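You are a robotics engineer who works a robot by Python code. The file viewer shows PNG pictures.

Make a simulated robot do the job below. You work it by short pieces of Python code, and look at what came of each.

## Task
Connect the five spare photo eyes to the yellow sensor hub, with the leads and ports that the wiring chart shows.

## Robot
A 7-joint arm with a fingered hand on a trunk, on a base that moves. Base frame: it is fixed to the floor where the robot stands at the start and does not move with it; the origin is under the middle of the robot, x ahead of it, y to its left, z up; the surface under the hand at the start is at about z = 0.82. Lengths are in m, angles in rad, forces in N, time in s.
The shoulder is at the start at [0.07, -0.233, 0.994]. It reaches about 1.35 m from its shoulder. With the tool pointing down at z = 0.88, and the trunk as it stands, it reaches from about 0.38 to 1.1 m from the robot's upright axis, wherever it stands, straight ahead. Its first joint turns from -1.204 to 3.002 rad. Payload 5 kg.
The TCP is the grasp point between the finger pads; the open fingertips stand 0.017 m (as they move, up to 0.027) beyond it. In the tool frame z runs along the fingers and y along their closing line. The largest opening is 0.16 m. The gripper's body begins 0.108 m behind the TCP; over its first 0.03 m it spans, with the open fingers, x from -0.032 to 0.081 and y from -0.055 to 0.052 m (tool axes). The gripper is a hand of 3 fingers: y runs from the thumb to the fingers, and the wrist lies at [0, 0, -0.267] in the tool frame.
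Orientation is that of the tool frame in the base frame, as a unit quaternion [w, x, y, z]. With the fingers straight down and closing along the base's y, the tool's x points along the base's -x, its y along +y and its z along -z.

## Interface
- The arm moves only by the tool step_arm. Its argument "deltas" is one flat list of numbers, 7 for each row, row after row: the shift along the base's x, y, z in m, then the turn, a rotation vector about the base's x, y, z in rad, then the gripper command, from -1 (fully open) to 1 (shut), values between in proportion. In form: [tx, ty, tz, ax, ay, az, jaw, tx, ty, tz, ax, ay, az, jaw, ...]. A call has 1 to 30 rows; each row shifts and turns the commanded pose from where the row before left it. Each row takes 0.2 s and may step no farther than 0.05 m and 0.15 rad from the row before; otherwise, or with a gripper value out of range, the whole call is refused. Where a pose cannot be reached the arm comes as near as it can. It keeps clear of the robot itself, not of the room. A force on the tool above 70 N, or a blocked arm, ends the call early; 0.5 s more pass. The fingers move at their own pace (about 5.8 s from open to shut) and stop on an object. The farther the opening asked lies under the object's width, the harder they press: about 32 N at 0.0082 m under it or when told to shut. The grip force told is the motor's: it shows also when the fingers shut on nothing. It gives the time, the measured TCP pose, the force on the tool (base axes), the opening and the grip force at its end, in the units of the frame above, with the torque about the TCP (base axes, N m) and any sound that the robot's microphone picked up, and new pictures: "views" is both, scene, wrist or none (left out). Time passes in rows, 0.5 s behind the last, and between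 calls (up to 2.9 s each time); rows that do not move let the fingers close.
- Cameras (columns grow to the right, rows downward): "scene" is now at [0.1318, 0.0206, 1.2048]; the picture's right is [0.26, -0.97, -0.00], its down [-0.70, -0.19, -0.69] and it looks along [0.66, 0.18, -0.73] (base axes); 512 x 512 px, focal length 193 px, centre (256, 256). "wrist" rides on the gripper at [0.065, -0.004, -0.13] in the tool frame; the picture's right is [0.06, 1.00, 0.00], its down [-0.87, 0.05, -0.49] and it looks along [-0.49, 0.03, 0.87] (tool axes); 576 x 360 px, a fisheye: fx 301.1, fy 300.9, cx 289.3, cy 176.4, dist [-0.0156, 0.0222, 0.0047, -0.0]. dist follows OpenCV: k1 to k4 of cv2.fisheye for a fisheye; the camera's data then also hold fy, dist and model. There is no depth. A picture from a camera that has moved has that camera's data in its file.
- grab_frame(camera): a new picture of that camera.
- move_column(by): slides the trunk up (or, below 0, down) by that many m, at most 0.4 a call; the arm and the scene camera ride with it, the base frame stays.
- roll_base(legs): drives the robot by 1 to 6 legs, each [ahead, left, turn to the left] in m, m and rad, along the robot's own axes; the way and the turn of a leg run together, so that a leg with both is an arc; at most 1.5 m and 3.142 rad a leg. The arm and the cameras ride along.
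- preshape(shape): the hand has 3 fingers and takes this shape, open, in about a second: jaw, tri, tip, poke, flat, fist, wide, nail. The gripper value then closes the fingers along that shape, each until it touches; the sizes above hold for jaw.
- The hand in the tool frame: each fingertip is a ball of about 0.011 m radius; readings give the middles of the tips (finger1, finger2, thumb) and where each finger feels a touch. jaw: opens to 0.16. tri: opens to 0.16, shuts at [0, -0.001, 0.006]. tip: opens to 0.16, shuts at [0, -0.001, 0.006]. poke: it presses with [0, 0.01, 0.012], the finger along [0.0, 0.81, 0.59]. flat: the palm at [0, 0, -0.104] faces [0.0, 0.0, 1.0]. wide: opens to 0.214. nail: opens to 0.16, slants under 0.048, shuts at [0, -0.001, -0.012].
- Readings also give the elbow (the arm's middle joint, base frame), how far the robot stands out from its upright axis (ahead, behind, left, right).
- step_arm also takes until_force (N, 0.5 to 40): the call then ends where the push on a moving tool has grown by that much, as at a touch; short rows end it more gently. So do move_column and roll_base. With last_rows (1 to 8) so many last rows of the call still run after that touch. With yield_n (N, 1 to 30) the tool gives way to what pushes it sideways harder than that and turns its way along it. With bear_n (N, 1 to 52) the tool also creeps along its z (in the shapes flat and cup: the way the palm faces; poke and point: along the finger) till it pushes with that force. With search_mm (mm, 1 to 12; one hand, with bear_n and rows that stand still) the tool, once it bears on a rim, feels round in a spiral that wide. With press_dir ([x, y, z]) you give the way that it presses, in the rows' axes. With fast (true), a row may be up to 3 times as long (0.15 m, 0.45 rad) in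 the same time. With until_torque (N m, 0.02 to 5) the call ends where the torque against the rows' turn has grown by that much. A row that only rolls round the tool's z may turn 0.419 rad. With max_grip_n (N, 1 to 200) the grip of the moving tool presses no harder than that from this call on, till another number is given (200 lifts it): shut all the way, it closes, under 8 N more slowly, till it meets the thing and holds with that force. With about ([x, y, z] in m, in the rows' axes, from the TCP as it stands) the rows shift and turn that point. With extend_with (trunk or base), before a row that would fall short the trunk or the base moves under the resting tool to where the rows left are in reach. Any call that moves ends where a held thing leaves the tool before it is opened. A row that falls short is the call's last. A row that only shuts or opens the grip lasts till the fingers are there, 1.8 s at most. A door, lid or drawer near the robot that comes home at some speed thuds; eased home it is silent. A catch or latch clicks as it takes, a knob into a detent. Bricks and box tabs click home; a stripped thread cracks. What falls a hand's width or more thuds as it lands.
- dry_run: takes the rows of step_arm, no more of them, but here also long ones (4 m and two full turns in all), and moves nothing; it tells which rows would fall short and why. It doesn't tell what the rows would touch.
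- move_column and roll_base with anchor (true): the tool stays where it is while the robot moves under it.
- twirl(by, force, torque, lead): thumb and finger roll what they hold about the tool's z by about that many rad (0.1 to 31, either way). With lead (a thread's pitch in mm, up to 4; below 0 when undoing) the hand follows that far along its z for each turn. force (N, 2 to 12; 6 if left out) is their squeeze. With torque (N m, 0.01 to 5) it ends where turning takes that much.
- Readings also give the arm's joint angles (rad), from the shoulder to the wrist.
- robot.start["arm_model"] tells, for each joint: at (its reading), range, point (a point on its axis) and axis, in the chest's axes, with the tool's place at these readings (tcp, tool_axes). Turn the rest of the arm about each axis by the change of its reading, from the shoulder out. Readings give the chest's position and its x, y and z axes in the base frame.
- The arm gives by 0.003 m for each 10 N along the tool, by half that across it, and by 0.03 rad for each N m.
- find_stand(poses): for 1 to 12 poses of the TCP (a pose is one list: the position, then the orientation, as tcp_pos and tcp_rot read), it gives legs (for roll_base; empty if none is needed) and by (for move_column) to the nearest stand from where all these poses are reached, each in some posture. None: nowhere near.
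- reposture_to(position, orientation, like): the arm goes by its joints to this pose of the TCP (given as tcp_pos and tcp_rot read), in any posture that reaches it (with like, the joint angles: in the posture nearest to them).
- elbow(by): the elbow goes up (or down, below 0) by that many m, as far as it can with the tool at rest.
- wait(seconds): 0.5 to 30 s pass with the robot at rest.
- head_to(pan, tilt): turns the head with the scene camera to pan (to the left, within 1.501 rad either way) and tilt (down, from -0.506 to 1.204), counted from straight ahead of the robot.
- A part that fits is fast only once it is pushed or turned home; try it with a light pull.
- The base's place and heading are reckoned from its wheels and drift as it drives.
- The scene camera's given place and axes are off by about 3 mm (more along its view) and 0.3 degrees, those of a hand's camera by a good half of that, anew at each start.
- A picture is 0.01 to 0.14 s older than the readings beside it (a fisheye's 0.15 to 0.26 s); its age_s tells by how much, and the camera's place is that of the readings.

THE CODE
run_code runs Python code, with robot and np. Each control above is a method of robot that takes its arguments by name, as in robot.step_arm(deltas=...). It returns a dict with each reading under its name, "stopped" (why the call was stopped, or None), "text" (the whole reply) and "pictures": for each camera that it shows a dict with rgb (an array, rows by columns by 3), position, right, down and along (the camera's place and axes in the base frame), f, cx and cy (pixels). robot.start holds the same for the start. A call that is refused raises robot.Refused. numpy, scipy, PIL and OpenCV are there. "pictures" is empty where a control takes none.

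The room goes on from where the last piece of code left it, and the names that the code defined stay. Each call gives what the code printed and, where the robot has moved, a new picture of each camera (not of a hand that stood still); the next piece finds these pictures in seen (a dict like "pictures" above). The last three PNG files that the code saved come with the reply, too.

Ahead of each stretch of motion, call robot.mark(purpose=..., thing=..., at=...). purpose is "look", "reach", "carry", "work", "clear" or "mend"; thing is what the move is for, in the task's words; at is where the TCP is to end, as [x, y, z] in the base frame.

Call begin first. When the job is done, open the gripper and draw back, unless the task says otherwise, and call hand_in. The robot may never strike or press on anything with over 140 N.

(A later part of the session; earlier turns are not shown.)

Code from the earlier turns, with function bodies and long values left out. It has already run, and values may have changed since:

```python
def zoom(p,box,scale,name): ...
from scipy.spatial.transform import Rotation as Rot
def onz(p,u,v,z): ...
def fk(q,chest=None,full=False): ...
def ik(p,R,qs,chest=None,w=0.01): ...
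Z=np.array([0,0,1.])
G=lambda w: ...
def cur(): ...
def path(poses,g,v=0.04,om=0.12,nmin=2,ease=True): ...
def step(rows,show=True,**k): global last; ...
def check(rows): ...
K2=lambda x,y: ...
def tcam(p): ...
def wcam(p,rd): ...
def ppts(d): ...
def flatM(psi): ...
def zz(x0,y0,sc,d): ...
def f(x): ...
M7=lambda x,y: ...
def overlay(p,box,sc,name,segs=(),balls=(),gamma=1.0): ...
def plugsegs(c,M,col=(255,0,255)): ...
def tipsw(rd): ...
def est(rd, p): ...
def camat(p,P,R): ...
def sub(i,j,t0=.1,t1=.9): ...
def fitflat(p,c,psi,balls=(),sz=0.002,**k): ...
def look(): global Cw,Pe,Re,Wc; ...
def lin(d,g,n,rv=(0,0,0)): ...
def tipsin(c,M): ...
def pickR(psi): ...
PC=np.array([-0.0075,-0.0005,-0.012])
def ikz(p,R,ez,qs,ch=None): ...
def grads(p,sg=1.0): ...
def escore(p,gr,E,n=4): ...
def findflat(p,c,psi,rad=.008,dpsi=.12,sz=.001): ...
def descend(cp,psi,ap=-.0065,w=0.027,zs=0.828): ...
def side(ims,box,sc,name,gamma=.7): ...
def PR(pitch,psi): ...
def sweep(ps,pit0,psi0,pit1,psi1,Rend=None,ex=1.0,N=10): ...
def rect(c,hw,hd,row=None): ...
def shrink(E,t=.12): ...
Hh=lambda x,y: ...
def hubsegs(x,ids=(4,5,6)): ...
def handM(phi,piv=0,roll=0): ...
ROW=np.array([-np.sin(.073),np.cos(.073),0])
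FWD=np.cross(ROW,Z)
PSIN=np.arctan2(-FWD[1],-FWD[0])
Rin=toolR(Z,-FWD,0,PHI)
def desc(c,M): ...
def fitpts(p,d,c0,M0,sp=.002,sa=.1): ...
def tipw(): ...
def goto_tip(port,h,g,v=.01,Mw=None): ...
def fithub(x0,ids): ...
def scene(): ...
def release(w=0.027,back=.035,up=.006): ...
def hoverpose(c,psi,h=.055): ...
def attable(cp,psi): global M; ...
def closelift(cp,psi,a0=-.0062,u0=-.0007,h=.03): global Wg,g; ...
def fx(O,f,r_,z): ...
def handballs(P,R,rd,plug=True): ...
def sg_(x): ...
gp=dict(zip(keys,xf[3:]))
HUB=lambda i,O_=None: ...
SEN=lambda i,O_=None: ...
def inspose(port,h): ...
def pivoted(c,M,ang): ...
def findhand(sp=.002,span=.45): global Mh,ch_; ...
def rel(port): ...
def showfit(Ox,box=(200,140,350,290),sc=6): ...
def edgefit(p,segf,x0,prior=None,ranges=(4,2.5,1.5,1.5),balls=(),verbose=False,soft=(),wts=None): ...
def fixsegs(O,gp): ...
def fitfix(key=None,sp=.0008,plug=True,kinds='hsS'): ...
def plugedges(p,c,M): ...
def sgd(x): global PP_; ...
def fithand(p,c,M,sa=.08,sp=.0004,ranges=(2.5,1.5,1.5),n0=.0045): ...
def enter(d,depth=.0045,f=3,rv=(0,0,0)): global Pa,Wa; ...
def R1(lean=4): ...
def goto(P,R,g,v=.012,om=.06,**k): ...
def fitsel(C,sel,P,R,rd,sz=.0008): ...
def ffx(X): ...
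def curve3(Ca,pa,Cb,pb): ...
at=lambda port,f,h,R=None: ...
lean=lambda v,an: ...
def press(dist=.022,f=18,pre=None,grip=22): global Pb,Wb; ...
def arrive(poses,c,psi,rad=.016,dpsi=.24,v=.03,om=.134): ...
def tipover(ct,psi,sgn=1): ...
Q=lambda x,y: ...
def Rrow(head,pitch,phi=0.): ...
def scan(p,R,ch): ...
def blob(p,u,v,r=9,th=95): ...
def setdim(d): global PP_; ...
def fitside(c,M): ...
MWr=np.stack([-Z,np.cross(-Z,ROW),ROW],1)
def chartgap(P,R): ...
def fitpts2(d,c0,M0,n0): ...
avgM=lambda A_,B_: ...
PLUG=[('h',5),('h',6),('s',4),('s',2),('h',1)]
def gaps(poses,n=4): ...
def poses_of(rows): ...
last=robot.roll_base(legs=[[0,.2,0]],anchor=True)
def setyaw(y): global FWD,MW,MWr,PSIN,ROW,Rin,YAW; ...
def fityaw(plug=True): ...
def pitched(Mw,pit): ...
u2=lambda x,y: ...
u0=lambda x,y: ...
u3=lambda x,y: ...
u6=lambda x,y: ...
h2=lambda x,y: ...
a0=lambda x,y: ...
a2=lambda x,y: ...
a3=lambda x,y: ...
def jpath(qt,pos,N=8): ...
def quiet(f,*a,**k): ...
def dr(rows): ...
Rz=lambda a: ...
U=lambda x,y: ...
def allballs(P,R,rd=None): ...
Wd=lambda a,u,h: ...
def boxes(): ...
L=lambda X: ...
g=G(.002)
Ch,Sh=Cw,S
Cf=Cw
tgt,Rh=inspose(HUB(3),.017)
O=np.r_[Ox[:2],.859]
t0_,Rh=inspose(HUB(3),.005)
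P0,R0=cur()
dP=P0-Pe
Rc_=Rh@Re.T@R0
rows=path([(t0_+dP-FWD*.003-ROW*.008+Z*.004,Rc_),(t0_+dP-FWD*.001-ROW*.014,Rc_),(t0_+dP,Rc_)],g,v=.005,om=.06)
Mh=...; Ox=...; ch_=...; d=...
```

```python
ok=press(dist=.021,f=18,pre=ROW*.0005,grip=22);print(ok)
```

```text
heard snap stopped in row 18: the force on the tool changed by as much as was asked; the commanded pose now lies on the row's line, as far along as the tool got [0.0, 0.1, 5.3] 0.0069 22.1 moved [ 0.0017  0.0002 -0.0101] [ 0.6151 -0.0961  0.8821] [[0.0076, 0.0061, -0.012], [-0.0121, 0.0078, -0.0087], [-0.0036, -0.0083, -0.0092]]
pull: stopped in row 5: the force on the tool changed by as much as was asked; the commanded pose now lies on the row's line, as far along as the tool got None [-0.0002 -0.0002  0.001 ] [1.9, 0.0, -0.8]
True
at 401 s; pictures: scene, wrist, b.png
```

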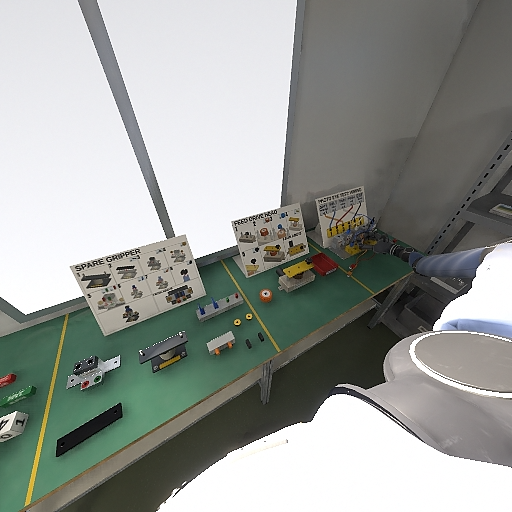

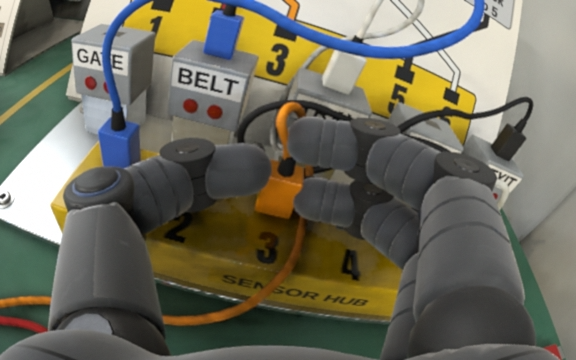

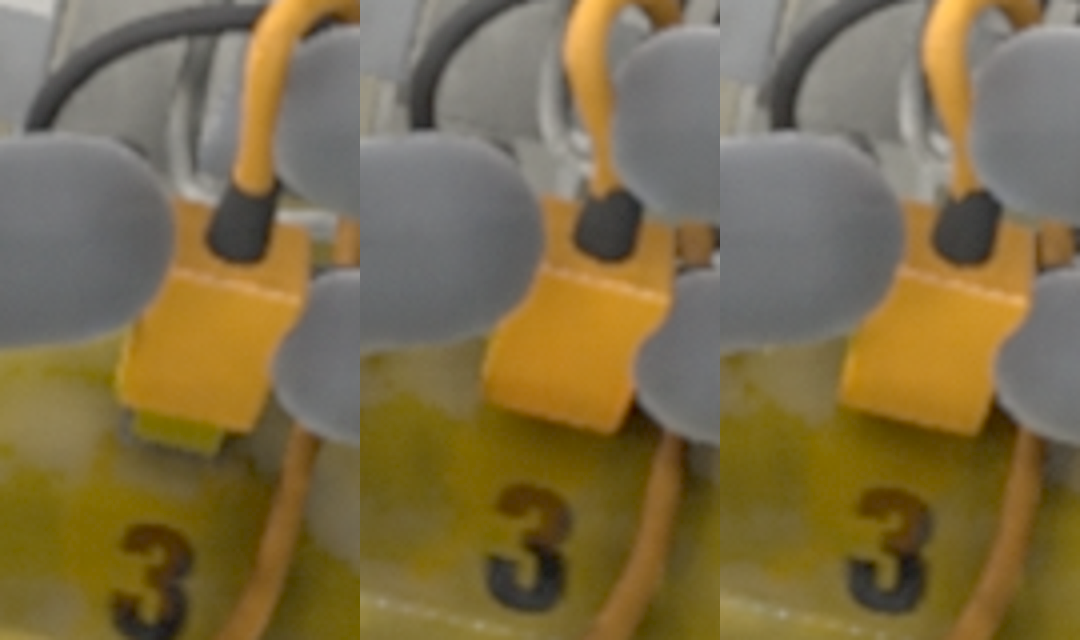

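```python
PLUG.append(('h',3))
z_=cur()[1][:,2];gw=G(.027)
robot.mark(purpose='clear',thing='orange plug in hub port 3',at=list(Pe-z_*.08+Z*.006))
rows=lin([0,0,0],G(.022),2)+lin(-z_*.02+Z*.003,gw,2)+lin(-z_*.06+Z*.003,gw,3,rv=z_*.12)
if check(rows):
    step(rows,show=False);look();print(last['stopped'],last['width'],last['joint angles']);Cr3=Cw
    S=scene();zoom(S,(310,200,410,300),10,'a.png');zoom(Wc,(0,0,576,360),2,'b.png')
```

```text
None 0.0261 [0.819, 1.513, -1.861, 1.038, 0.897, 0.354, -2.901]
at 404 s; pictures: scene, wrist, a.png, b.png
```

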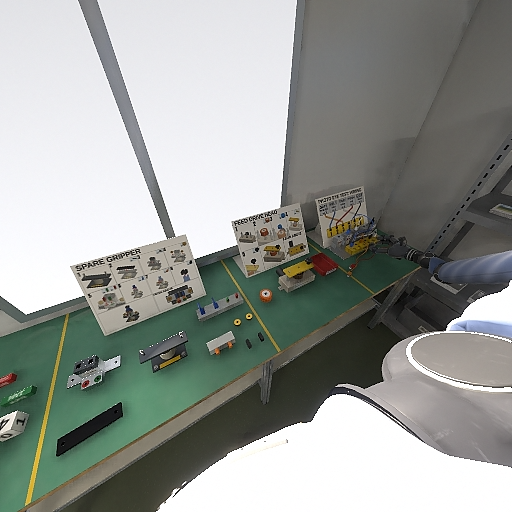

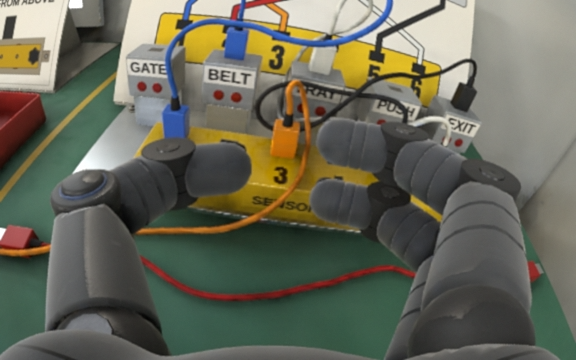

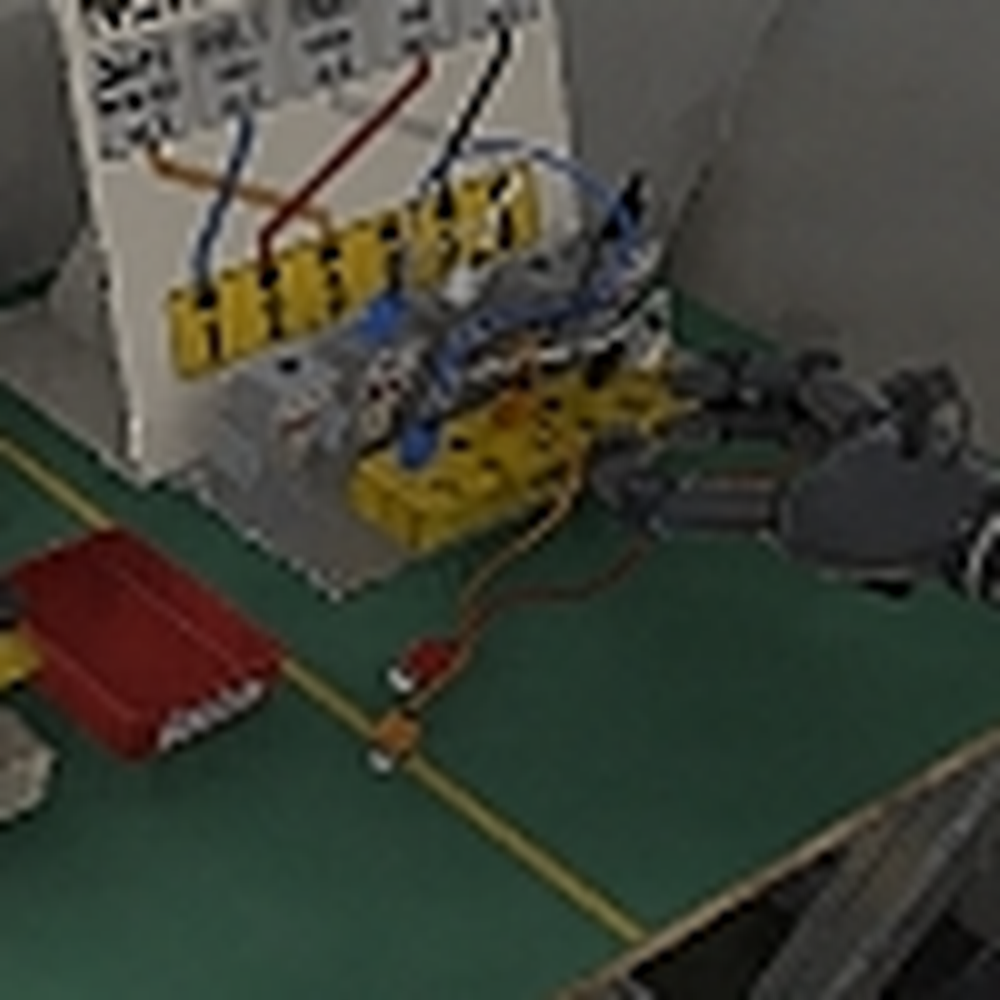

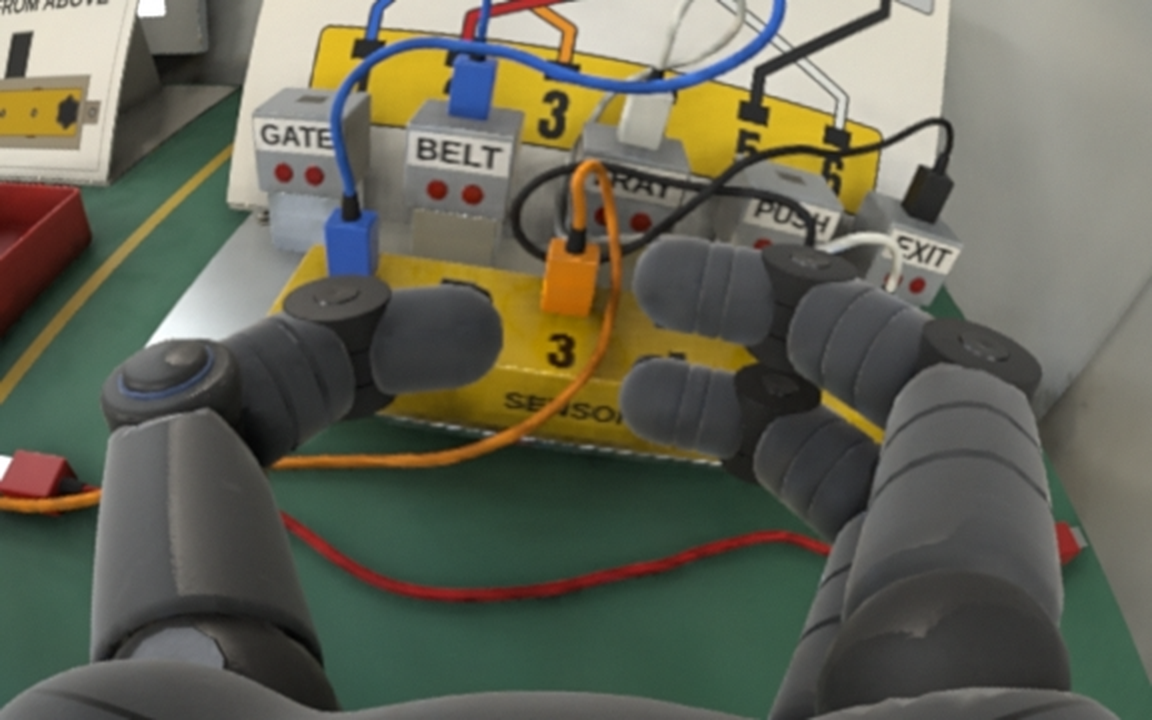

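```python
Us=lambda x,y:(310+x/10-.5,200+y/10-.5)
print('orange',onz(S,*Us(398,733),.831),onz(S,*Us(382,762),.83),'red L',onz(S,*Us(430,662),.831),onz(S,*Us(401,682),.83),'tray corner',onz(S,*Us(287,648),.856))
print('red R',onz(Cr3,529,273,.83),onz(Sh,320+893/12-.5,200+495/12-.5,.83))
ch0=np.array(last['chest position'])
Rl=Rot.from_rotvec(Z*np.radians(3)).as_matrix()@MWr@handM(0,-np.radians(5),np.radians(-3)).T
P_=[('redR',[.555,-.335,.82],pickR(-1.45)),('drag',[.22,-.31,.88],PR(.3,-2.1)),('push',SEN(3)+[0,0,.03],Rin),('redL',[.44,.01,.87],pickR(1.1)),('gateL',SEN(0)+[0,0,.04],Rl),('gateF',SEN(0)+[0,0,.03],Rin),('gateR1',SEN(0)+[0,0,.08],R1(12)),('hub2R1',HUB(2)+[0,0,.03],R1(12)),('or',[.46,.13,.87],pickR(2.))]
for dc in([0,-.2,0],[0,-.2,.1],[0,-.15,0],[.05,-.12,0]):
    print(dc,[(n,(lambda b:None if b is None else round(float(b[1]),2))(scan(np.array(p),R_,ch0+dc))) for n,p,R_ in P_])
```

```text
orange [0.4515 0.1337 0.831 ] [0.4399 0.1562 0.83  ] red L [0.4847 0.0763 0.831 ] [0.4804 0.1017 0.83  ] tray corner [0.5097 0.1643 0.856 ]
red R [ 0.545  -0.3471  0.83  ] [ 0.5449 -0.3448  0.83  ]
[0, -0.2, 0] [('redR', 0.4), ('drag', 0.64), ('push', 0.76), ('redL', 0.55), ('gateL', 0.09), ('gateF', 0.73), ('gateR1', 0.36), ('hub2R1', 0.37), ('or', 0.4)]
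[0, -0.2, 0.1] [('redR', None), ('drag', 0.76), ('push', 0.94), ('redL', 0.43), ('gateL', 0.11), ('gateF', 0.91), ('gateR1', 0.41), ('hub2R1', 0.52), ('or', 0.39)]
[0, -0.15, 0] [('redR', None), ('drag', 0.69), ('push', 0.85), ('redL', 0.57), ('gateL', 0.03), ('gateF', 0.71), ('gateR1', 0.35), ('hub2R1', 0.38), ('or', 0.44)]
[0.05, -0.12, 0] [('redR', None), ('drag', 0.68), ('push', 0.89), ('redL', 0.63), ('gateL', 0.15), ('gateF', 0.69), ('gateR1', 0.47), ('hub2R1', 0.41), ('or', 0.6)]
at 404 s; pictures: none, as the robot has not moved
```

```python
c=np.array([.545,-.346,.827]);tgt,R=hoverpose(c,-1.45)
robot.mark(purpose='reach',thing='right plug of the red lead',at=[float(tgt[0]),float(tgt[1]),.82])
rows=path([([.50,-.125,.92],PR(1.05,2.55)),([.48,-.17,.92],PR(.7,1.7))],gw,v=.03,om=.134)
if gaps(poses_of(rows))>.01 and check(rows):
    step(rows,show=False);print(last['stopped'],last['joint angles'])
    last=robot.roll_base(legs=[[0,-.21,0]],anchor=True);print(last['stopped'],last['tcp_pos'],last['joint angles'],last['elbow'],last['chest position']);look()
    overlay(Cw,(0,0,576,360),2,'a.png',[(e[0],e[1],(255,0,0)) for k,e in fixsegs(O,gp)],gamma=.8)
```

```text
[('hub', (0.0505, 0, 15)), ('bench', (0.0643, 8, 20)), ('plugh3', (0.0707, 0, 15)), ('booth3', (0.0721, 0, 0))]
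None [0.962, 1.627, -1.414, 1.031, -0.508, 0.578, -2.248]
None [0.4826, -0.168, 0.9213] [1.044, 1.805, -1.52, 1.655, -0.401, 0.182, -2.026] [-0.1181, -0.0632, 1.3919] [-0.1182, 0.7134, 1.3436]
at 412 s; pictures: scene, wrist, a.png
```

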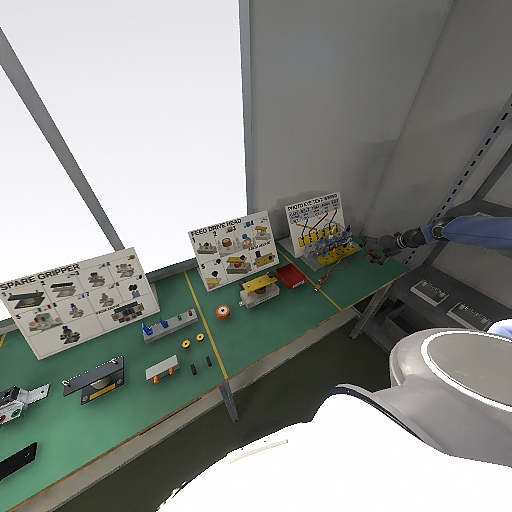

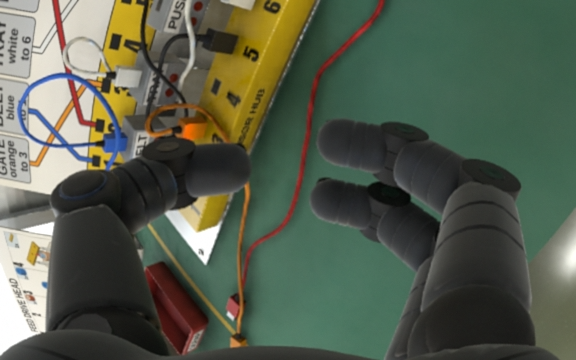

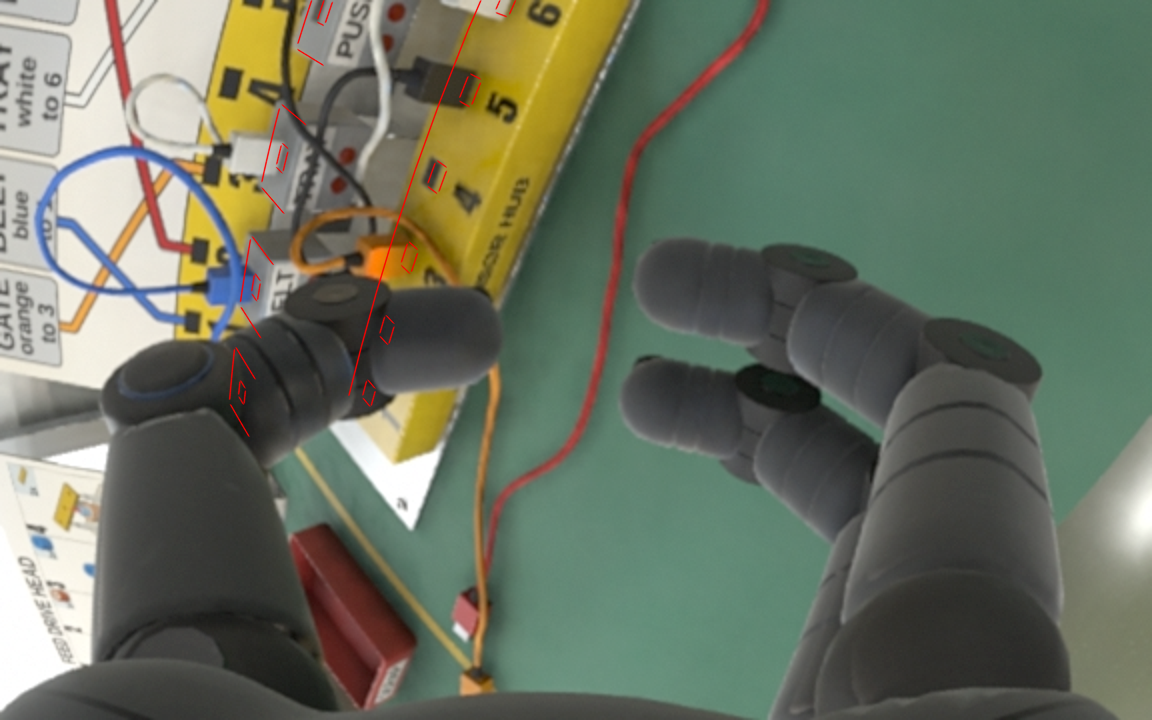

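```python
Cs=Cw
ps=sweep([[.505,-.25,.905],tgt],.7,1.7,0,-1.45,Rend=R,ex=1.0,N=10)
rows=path(ps,gw,v=.03,om=.134)
if gaps(poses_of(rows))>.008:
    cp,psi=arrive(ps,c,-1.45,rad=.012,dpsi=.24)
    print(check(lin([0,0,-.065],gw,2)),last['elbow'])
```

```text
[('hub', (0.0402, 21, 5)), ('booth6', (0.0517, 21, 9)), ('plugh6', (0.0524, 21, 7)), ('bench', (0.0553, 24, 15))]
25
None [ 0.5417 -0.3339  0.8728] 0.0263 [1.478, 0.956, -2.423, 0.239, -1.189, 0.871, 0.653]
n 30 rms 0.34
[ 0.5496 -0.3461  0.8252] -1.416726106550926
True [0.2989, 0.0531, 1.2839]
at 418 s; pictures: scene, wrist, b.png
```

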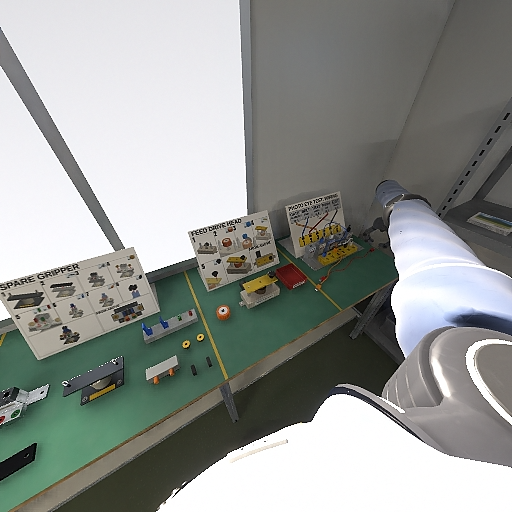

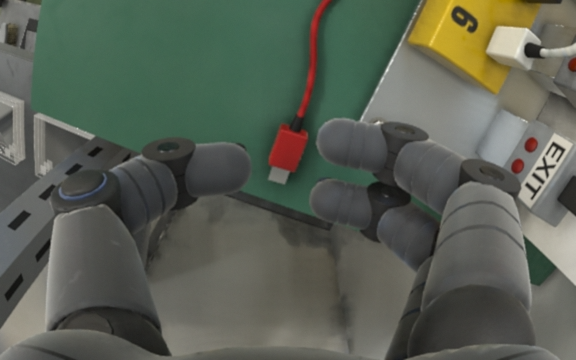

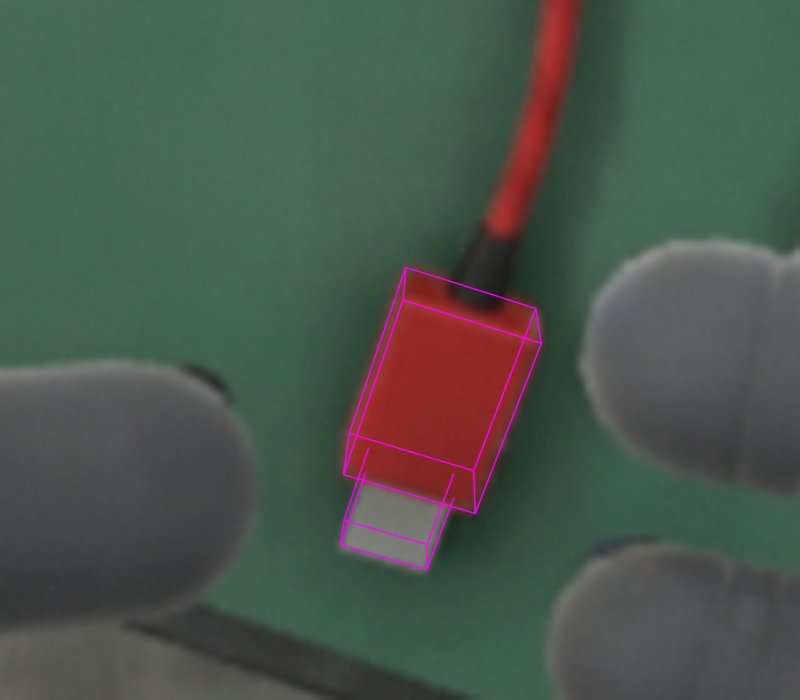

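```python
print('plate edge',onz(Cw,361,120,.8205),onz(Cw,425,0,.8205))
R_=pickR(psi);t_=cp+flatM(psi)[:,0]*-.0068-R_@PC;t_[2]=.812
if check(path([(t_,R_)],gw,v=.015)):
    descend(cp,psi,ap=-.0068,zs=.826)
    cp,psi=attable(cp,psi)
```

```text
plate edge [ 0.5838 -0.3082  0.8205] [ 0.5788 -0.2182  0.8205]
t: 422.3
tcp_pos: [0.5451, -0.3324, 0.818]
tcp_rot: [0.001, 0.533, 0.846, 0.0]
wrist_force: [0.6, -1.3, 0.5]
moment: [-0.01, 0.03, -0.02]
width: 0.0264
finger_force: 0.1
fingertips: [[0.0147, 0.0238, -0.0126], [-0.0152, 0.0235, -0.0118], [0.0001, -0.0259, -0.0132]]
joint angles: [1.431, 0.972, -2.417, 0.314, -1.037, 0.85, 0.764]
elbow: [0.2861, 0.0482, 1.2711]
joints allow a turn about the tool's z of: [2.094, -3.84]
chest position: [-0.115, 0.715, 1.3429]
stopped in row 11: the force on the tool changed by as much as was asked; the commanded pose now lies on the row's line, as far along as the tool got
n 40 rms 0.39
[ 0.5455 -0.3329  0.8176] [ 0.5505 -0.3466  0.8252] -1.4156222464629578
[[-0.0352 -0.0157  0.0051]
 [-0.0065 -0.0241  0.0043]
 [-0.0069  0.0276  0.0056]]
at 422 s; pictures: scene, wrist, a.png
```

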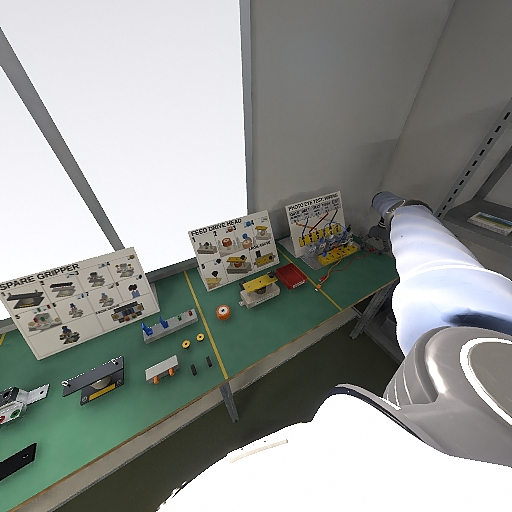

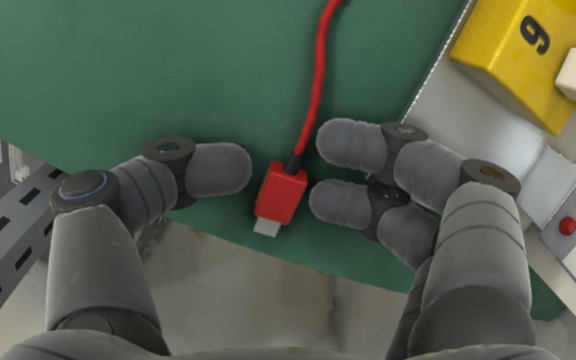

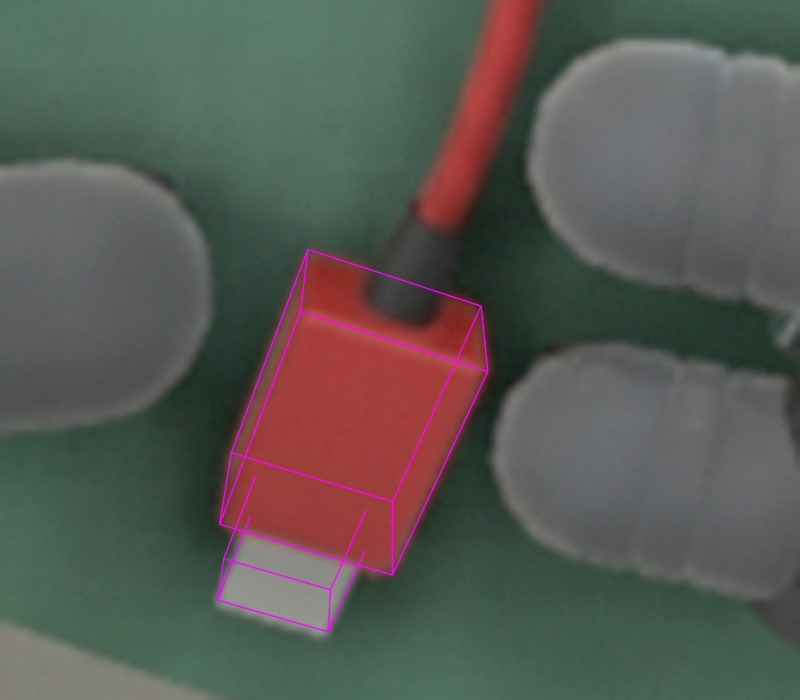

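```python
robot.mark(purpose='carry',thing='red lead to the PUSH photo eye',at=[float(x) for x in SEN(3)+[0,0,.045]])
closelift(cp,psi)
ch_,Mh=np.array([-.0143,-.0033,-.007]),handM(np.radians(13),-.03); findhand(sp=.0004,span=.2)
overlay(Cw,(210,110,370,250),5,'b.png',plugsegs(Pe+Re@ch_,Re@Mh),gamma=.9)
pa=[(x/2-.5,y/2-.5) for x,y in[(715,183),(745,160),(790,150),(840,152),(885,142),(935,122),(948,140)]]
pb=[(x/2-.5,y/2-.5) for x,y in[(289,0),(286,50),(287,100),(310,142),(345,178),(366,205)]]
print('black from EXIT',curve3(Cr3,pa,Cs,pb))
pb=[(440+x/6-.5,110+y/6-.5) for x,y in[(715,180),(690,260),(678,320),(684,380),(672,450),(650,510),(620,560)]]
print(curve3(Cr3,pa,Ch,pb))
pa=[(x/2-.5,y/2-.5) for x,y in[(200,148),(150,140),(130,112),(145,82),(175,78),(200,105),(215,135)]]
pb=[(130+x/5-.5,y/5-.5) for x,y in[(705,200),(712,130),(730,70),(780,42),(825,65),(820,120),(770,175),(700,205),(640,260)]]
print('white',curve3(Cs,pa,Cf,pb));print(ffx(SEN(3)))
```

```text
shift [ 0.0025 -0.0001  0.    ]
0.0121 6.2
None 0.0118 5.8 [None, [-0.013, 0.0079, -0.0124], [-0.0029, -0.0085, -0.0126]]
n 27 rms 0.37
c [-0.0134 -0.0035 -0.008 ] tip [-0.0376 -0.0094 -0.0082] yaw 13.7 pivot -0.5 roll 0.0
  tips in plug [-0.0318 -0.0122  0.0046 -0.0024 -0.0199  0.0041 -0.0096  0.017   0.0059] touch [array([-0.003 , -0.011 ,  0.0045]), array([-0.0089,  0.0073,  0.0047])]
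black from EXIT [[ 0.0141  0.0389  0.055   0.0001]
 [ 0.0207  0.0287  0.0643  0.0001]
 [ 0.0073  0.0188  0.0768  0.    ]
 [-0.0152  0.0123  0.0882  0.0001]
 [ 0.0117 -0.018   0.088   0.001 ]
 [-0.0316 -0.0068  0.1067  0.0044]
 [-0.0354 -0.0095  0.1062  0.0019]]
[[ 0.0128  0.0394  0.0555  0.0001]
 [ 0.0181  0.0296  0.065   0.0001]
 [ 0.0277  0.0103  0.0701  0.0001]
 [ 0.0467 -0.0198  0.0692  0.0001]
 [ 0.0584 -0.0456  0.0771  0.0002]
 [ 0.0682 -0.0729  0.0924  0.0001]
 [ 0.0707 -0.0862  0.0857  0.0001]]
white [[0.0746 0.0613 0.0854 0.    ]
 [0.0305 0.0425 0.1216 0.    ]
 [0.0761 0.0454 0.1213 0.0005]
 [0.0839 0.0339 0.1154 0.    ]
 [0.0862 0.0318 0.101  0.0001]
 [0.0777 0.0415 0.0885 0.    ]
 [0.084  0.0579 0.0756 0.    ]]
[ 0.0686 -0.012   0.0432]
at 427 s; pictures: scene, wrist, a.png, b.png
```

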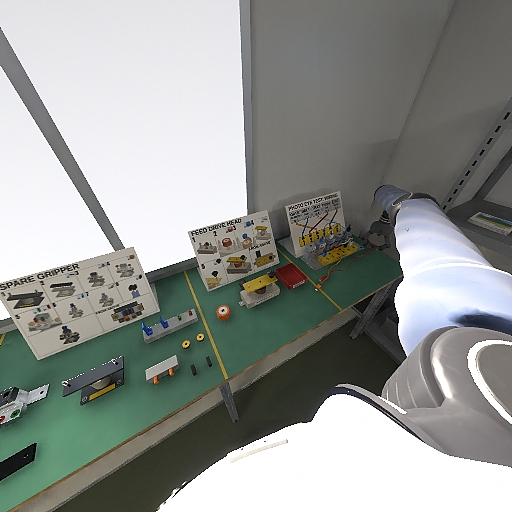

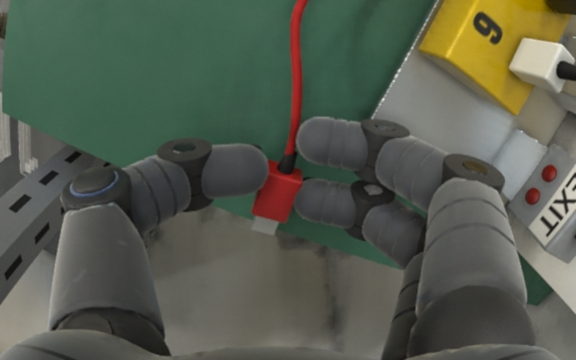

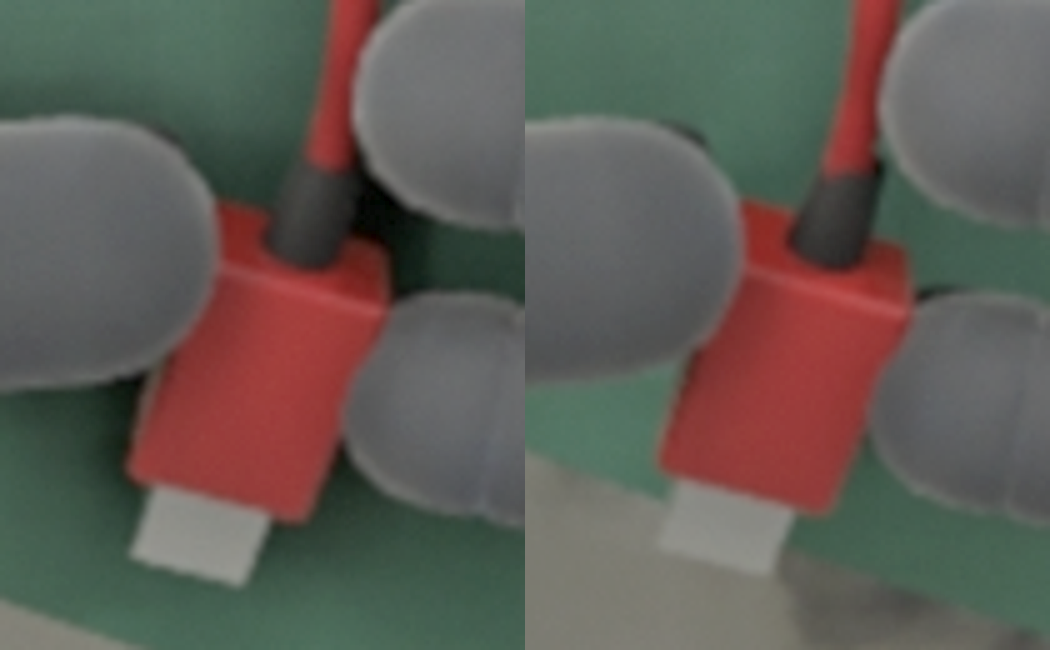

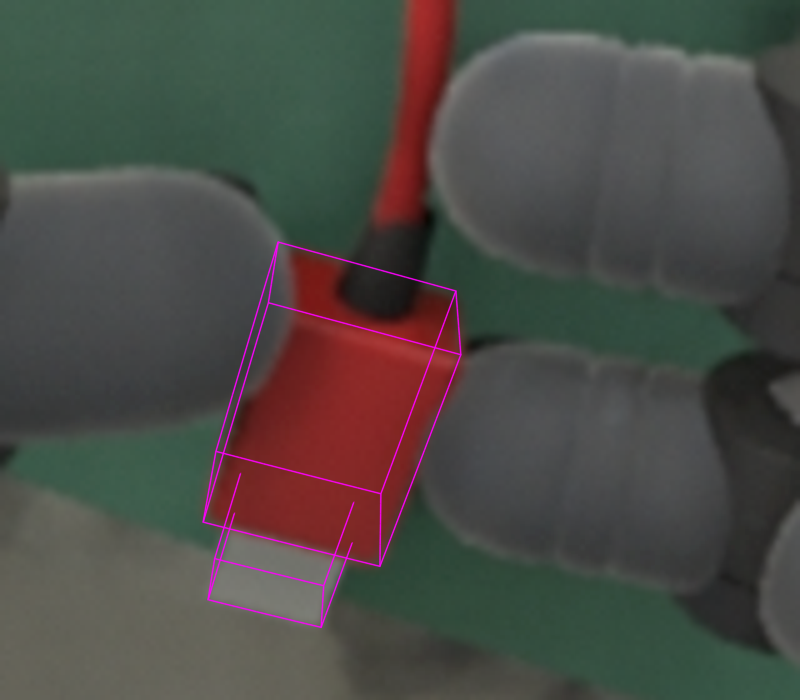

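```python
g=G(.002);cO,MO,WO=ch_.copy(),Mh.copy(),Wc
tgt,Rh=inspose(SEN(3),.042);print(tgt)
Rh4=Rot.from_rotvec(ROW*.07).as_matrix()@Rh
ps=sweep([[.42,-.315,.885],[.30,-.285,.92]],0,psi,np.pi/2-.3,PSIN,ex=1.2,N=6)+[([.42,-.24,.96],Rh4),(tgt-FWD*.11-ROW*.02,Rh4)]
rows=path(ps,g,v=.025,om=.12);print(len(rows));gaps(poses_of(rows))
print('min y of hand',min(b[0][1]-b[1] for P_,R_ in poses_of(rows) for b in allballs(P_,R_)))
if check(rows+lin(FWD*.11+ROW*.02,g,1)+lin([0,0,-.056],g,1)):
    step(rows);look();S=scene();zoom(S,(280,200,420,320),7,'a.png');side([WO,Wc],(235,135,325,245),7,'b.png')
```

```text
[ 0.6896 -0.1882  0.983 ]
35
[('bench', (0.03, 0, 15)), ('hub', (0.0371, 0, 6)), ('plugh6', (0.0478, 0, 10)), ('booth6', (0.0505, 0, 10))]
min y of hand -0.3787865348267529
would fall short: row 18, 19 (row 18: joint 1, 3 at its end (1 is at the shoulder); short by 0.056 m and 0.0 rad; another posture of the arm reaches the last pose; with extend_with the robot looks for a place from which the rows are in reach)
at 427 s; pictures: scene, wrist
```

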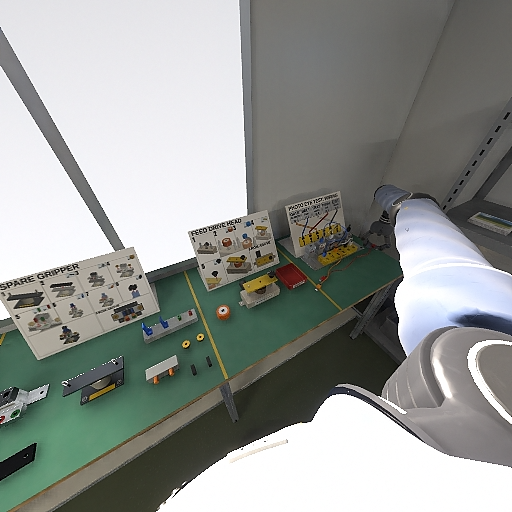

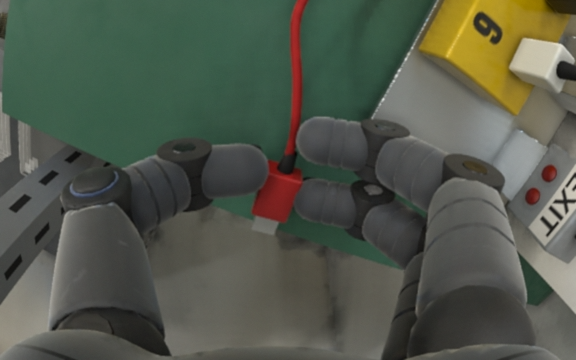

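```python
res=[]
for pe in (.6,.9,1.1,1.27):
  for yy in (-.285,-.26):
    for p3 in (.07,.3):
        ps=sweep([[.42,yy-.025,.885],[.28,yy,.92]],0,psi,pe,PSIN+(1.27-pe)*.8,ex=1.2,N=6)+[([.42,-.22,.96],Rot.from_rotvec(ROW*p3).as_matrix()@Rh),(tgt-FWD*.11-ROW*.015,Rh4)]
        rows=path(ps,g,v=.025,om=.12);o=dr(rows+lin(FWD*.11+ROW*.015,g,4)+lin([0,0,-.056],g,2));print(pe,yy,p3,len(rows),o[:110]);res.append((ps,o))
```

```text
0.6 -0.285 0.07 29 would fall short: row 16, 17, 18 (row 16: joint 1, 3 at its end (1 is at the shoulder); short by 0.028 m and 0
0.6 -0.285 0.3 29 would fall short: row 16, 17, 18 (row 16: joint 1, 3 at its end (1 is at the shoulder); short by 0.028 m and 0
0.6 -0.26 0.07 31 would fall short: row 17, 18, 19 (row 17: joint 1, 3 at its end (1 is at the shoulder); short by 0.028 m and 0
0.6 -0.26 0.3 27 would fall short: row 15, 16, 17 (row 15: joint 1, 3 at its end (1 is at the shoulder); short by 0.028 m and 0
0.9 -0.285 0.07 32 would fall short: row 18, 19 (row 18: joint 1, 3 at its end (1 is at the shoulder); short by 0.055 m and 0.0 r
0.9 -0.285 0.3 32 would fall short: row 18, 19 (row 18: joint 1, 3 at its end (1 is at the shoulder); short by 0.055 m and 0.0 r
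0.9 -0.26 0.07 32 would fall short: row 18, 19 (row 18: joint 1, 3 at its end (1 is at the shoulder); short by 0.055 m and 0.0 r
0.9 -0.26 0.3 32 would fall short: row 18, 19 (row 18: joint 1, 3 at its end (1 is at the shoulder); short by 0.055 m and 0.0 r
1.1 -0.285 0.07 34 would fall short: row 19, 20 (row 19: joint 1, 3 at its end (1 is at the shoulder); short by 0.055 m and 0.0 r
1.1 -0.285 0.3 34 would fall short: row 19, 20 (row 19: joint 1, 3 at its end (1 is at the shoulder); short by 0.055 m and 0.0 r
1.1 -0.26 0.07 34 would fall short: row 19, 20 (row 19: joint 1, 3 at its end (1 is at the shoulder); short by 0.056 m and 0.0 r
1.1 -0.26 0.3 34 would fall short: row 19, 20 (row 19: joint 1, 3 at its end (1 is at the shoulder); short by 0.056 m and 0.0 r
1.27 -0.285 0.07 36 would fall short: row 20, 21 (row 20: joint 1, 3 at its end (1 is at the shoulder); short by 0.055 m and 0.0 r
1.27 -0.285 0.3 36 would fall short: row 20, 21 (row 20: joint 1, 3 at its end (1 is at the shoulder); short by 0.055 m and 0.0 r
1.27 -0.26 0.07 36 would fall short: row 20, 21 (row 20: joint 1, 3 at its end (1 is at the shoulder); short by 0.055 m and 0.0 r
1.27 -0.26 0.3 36 would fall short: row 20, 21 (row 20: joint 1, 3 at its end (1 is at the shoulder); short by 0.055 m and 0.0 r
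at 427 s; pictures: scene, wrist
```

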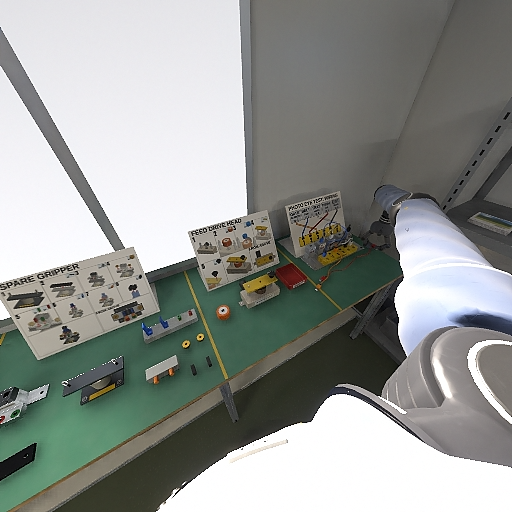

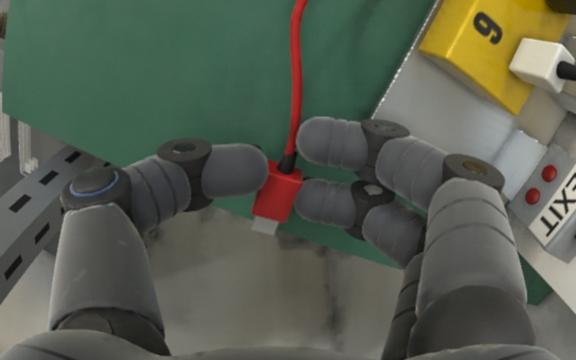

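```python
res=[]
for xb in (.22,.3,.45):
  for ps1,ps2,pt2 in ((-2.1,-2.6,.6),(-2.1,-2.2,.7),(-2.4,-3.0,.5)):
        ps=[([(.545+xb)/2,-.325,.87],PR(0,(psi+ps1)/2)),([xb,-.31,.88],PR(0,ps1)),([.43 if xb<.4 else .49,-.25,.93],PR(pt2,ps2)),(tgt-FWD*.11-ROW*.015,Rh4)]
        rows=path(ps,g,v=.025,om=.12);o=dr(rows+lin(FWD*.11+ROW*.015,g,4)+lin([0,0,-.056],g,2));print(xb,ps1,ps2,pt2,len(rows),o[:110]);res.append((ps,o))
q=np.array([1.3,1.3,-2.3,1.2,1.,.3,3.2])
for ez in (1.33,1.3,1.26,1.22,1.18,1.14,1.1,1.06,1.03):
    o=ikz(tgt,Rh4,ez,q);q=o[0];print('  ',ez,q.round(2),round(o[1],4),o[2][3])
```

```text
0.22 -2.1 -2.6 0.6 37 would fall short: row 20, 21, 22 (row 20: joint 1, 3 at its end (1 is at the shoulder); short by 0.028 m and 0
0.22 -2.1 -2.2 0.7 39 would fall short: row 21, 22, 23 (row 21: joint 1, 3 at its end (1 is at the shoulder); short by 0.027 m and 0
0.22 -2.4 -3.0 0.5 37 would fall short: row 20, 21, 22 (row 20: joint 1, 3 at its end (1 is at the shoulder); short by 0.028 m and 0
0.3 -2.1 -2.6 0.6 31 would fall short: row 17, 18, 19 (row 17: joint 1, 3 at its end (1 is at the shoulder); short by 0.028 m and 0
0.3 -2.1 -2.2 0.7 32 would fall short: row 18, 19 (row 18: joint 1, 3 at its end (1 is at the shoulder); short by 0.056 m and 0.0 r
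0.3 -2.4 -3.0 0.5 31 would fall short: row 17, 18, 19 (row 17: joint 1, 3 at its end (1 is at the shoulder); short by 0.029 m and 0
0.45 -2.1 -2.6 0.6 22 would fall short: row 23, 24, 25 (row 23: joint 3, 7 at its end (1 is at the shoulder); short by 0.01 m and 0.
0.45 -2.1 -2.2 0.7 23 would fall short: row 24, 25, 26 (row 24: joint 3, 7 at its end (1 is at the shoulder); short by 0.01 m and 0.
0.45 -2.4 -3.0 0.5 24 would fall short: row 25, 26, 27 (row 25: joint 3, 7 at its end (1 is at the shoulder); short by 0.01 m and 0.
   1.33 [ 1.63  1.41 -2.57  1.22  0.88  0.13  3.18] 0.0 [ 0.0744 -0.0664  1.3124]
   1.3 [ 1.44  1.44 -2.31  1.23  0.82  0.17  3.13] 0.0 [ 0.0572 -0.0691  1.3   ]
   1.26 [ 0.42  1.46 -1.08  1.26  0.62  0.27  2.97] 0.0 [ 0.0145 -0.071   1.26  ]
   1.22 [-0.09  1.39 -0.4   1.28  0.44  0.33  2.83] 0.0 [-0.0153 -0.0661  1.22  ]
   1.18 [-0.21  1.3  -0.12  1.3   0.26  0.37  2.7 ] 0.0 [-0.0354 -0.0564  1.18  ]
   1.14 [-0.23  1.21  0.05  1.3   0.09  0.39  2.56] 0.0 [-0.0472 -0.0428  1.14  ]
   1.1 [-0.2   1.13  0.18  1.3  -0.09  0.39  2.42] 0.0 [-0.0511 -0.0256  1.1   ]
   1.06 [-0.15  1.04  0.3   1.3  -0.27  0.37  2.28] 0.0 [-0.0465 -0.0046  1.06  ]
   1.03 [-0.1   0.97  0.38  1.29 -0.41  0.34  2.18] 0.0 [-0.0368  0.0141  1.03  ]
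at 427 s; pictures: scene, wrist
```

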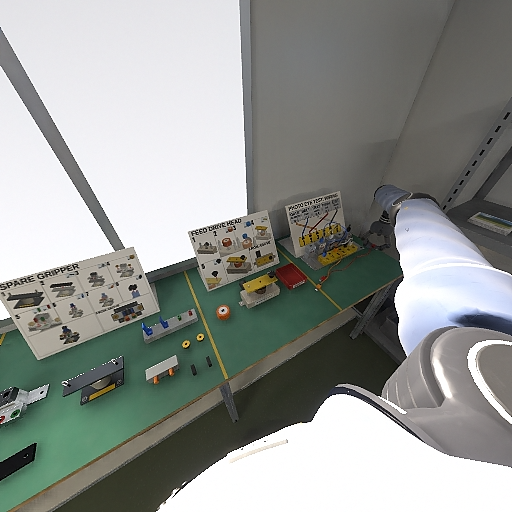

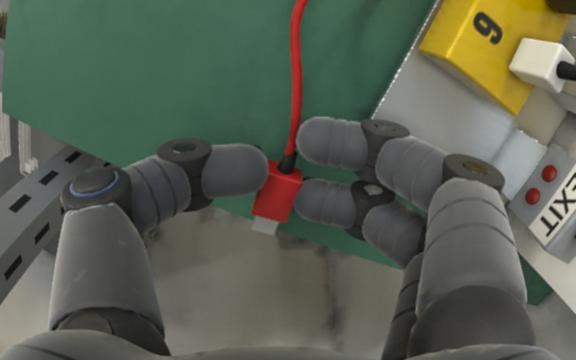

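```python
def follow(poses,q=None):
    q=np.array(last['joint angles']) if q is None else q
    for P_,R_ in poses:q,e=ik(P_,R_,q,w=.003)
    return q,e
for P1,R1_ in (([.52,-.30,.90],PR(.9,-2.5)),([.48,-.30,.91],PR(.8,-2.5)),([.44,-.30,.91],PR(.6,-2.4))):
    rows=path([(P1,R1_)],g,v=.025,om=.12);q,e=follow(poses_of(rows));print(P1,q.round(2),e,fk(q,None,True)[2][3]);gaps(poses_of(rows))
    for ez in (1.24,1.2,1.16,1.12,1.08):
        o=ikz(np.array(P1),R1_,ez,q);q=o[0];print('  ',ez,q.round(2),round(o[1],4),o[2][3])
```

```text
[0.52, -0.3, 0.9] [ 1.44  1.68 -1.99  1.26 -0.14  0.46  2.13] 1.1124909696388635e-06 [-0.0695 -0.0796  1.3262]
[('bench', (0.03, 0, 15)), ('hub', (0.0371, 0, 6)), ('plugh6', (0.0474, 0, 10)), ('booth6', (0.0499, 0, 10))]
   1.24 [ 2.34  1.81 -2.53  1.22 -0.54  0.38  1.83] 0.0 [-0.097  -0.0686  1.24  ]
   1.2 [ 2.53  1.87 -2.56  1.2  -0.7   0.32  1.7 ] 0.0 [-0.0976 -0.0597  1.2   ]
   1.16 [ 2.69  1.94 -2.55  1.17 -0.85  0.24  1.58] 0.0 [-0.0912 -0.0482  1.16  ]
   1.12 [ 2.83  2.01 -2.51  1.14 -0.99  0.13  1.47] 0.0 [-0.0772 -0.0338  1.12  ]
   1.08 [ 2.97  2.08 -2.44  1.11 -1.12  0.    1.36] 0.0 [-0.0558 -0.017   1.0828]
[0.48, -0.3, 0.91] [ 1.64  1.75 -2.02  1.3  -0.44  0.41  1.98] 8.695547234930768e-07 [-0.1067 -0.0764  1.3168]
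[('bench', (0.0304, 0, 15)), ('hub', (0.0372, 0, 6)), ('plugh6', (0.0478, 0, 10)), ('booth6', (0.0502, 0, 10))]
   1.24 [ 2.25  1.84 -2.34  1.26 -0.74  0.31  1.76] 0.0 [-0.119  -0.0661  1.24  ]
   1.2 [ 2.46  1.9  -2.4   1.24 -0.88  0.23  1.65] 0.0 [-0.116  -0.0576  1.2   ]
   1.16 [ 2.63  1.96 -2.41  1.21 -1.01  0.14  1.56] 0.0 [-0.1066 -0.0466  1.16  ]
   1.12 [ 2.79  2.02 -2.39  1.18 -1.14  0.02  1.46] 0.0 [-0.0896 -0.0329  1.12  ]
   1.08 [ 2.95  2.1  -2.33  1.14 -1.27 -0.13  1.37] 0.0 [-0.0628 -0.0154  1.08  ]
[0.44, -0.3, 0.91] [ 1.75  1.76 -1.98  1.29 -0.8   0.31  1.75] 7.629338393053162e-07 [-0.1079 -0.0759  1.3097]
[('bench', (0.0305, 0, 15)), ('hub', (0.037, 0, 6)), ('plugh6', (0.0478, 0, 10)), ('booth6', (0.0503, 0, 10))]
   1.24 [ 2.31  1.83 -2.29  1.25 -1.02  0.16  1.59] 0.0 [-0.1101 -0.0673  1.24  ]
   1.2 [ 2.53  1.89 -2.35  1.22 -1.14  0.06  1.51] 0.0 [-0.1034 -0.0591  1.2   ]
   1.16 [ 2.72  1.95 -2.37  1.19 -1.26 -0.05  1.44] 0.0 [-0.0902 -0.0482  1.16  ]
   1.12 [ 2.89  2.02 -2.35  1.16 -1.37 -0.2   1.36] 0.0 [-0.0687 -0.0342  1.12  ]
   1.08 [ 2.97  2.05 -2.33  1.14 -1.43 -0.27  1.33] 0.0001 [-0.0553 -0.0264  1.1017]
at 427 s; pictures: none, as the robot has not moved
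```

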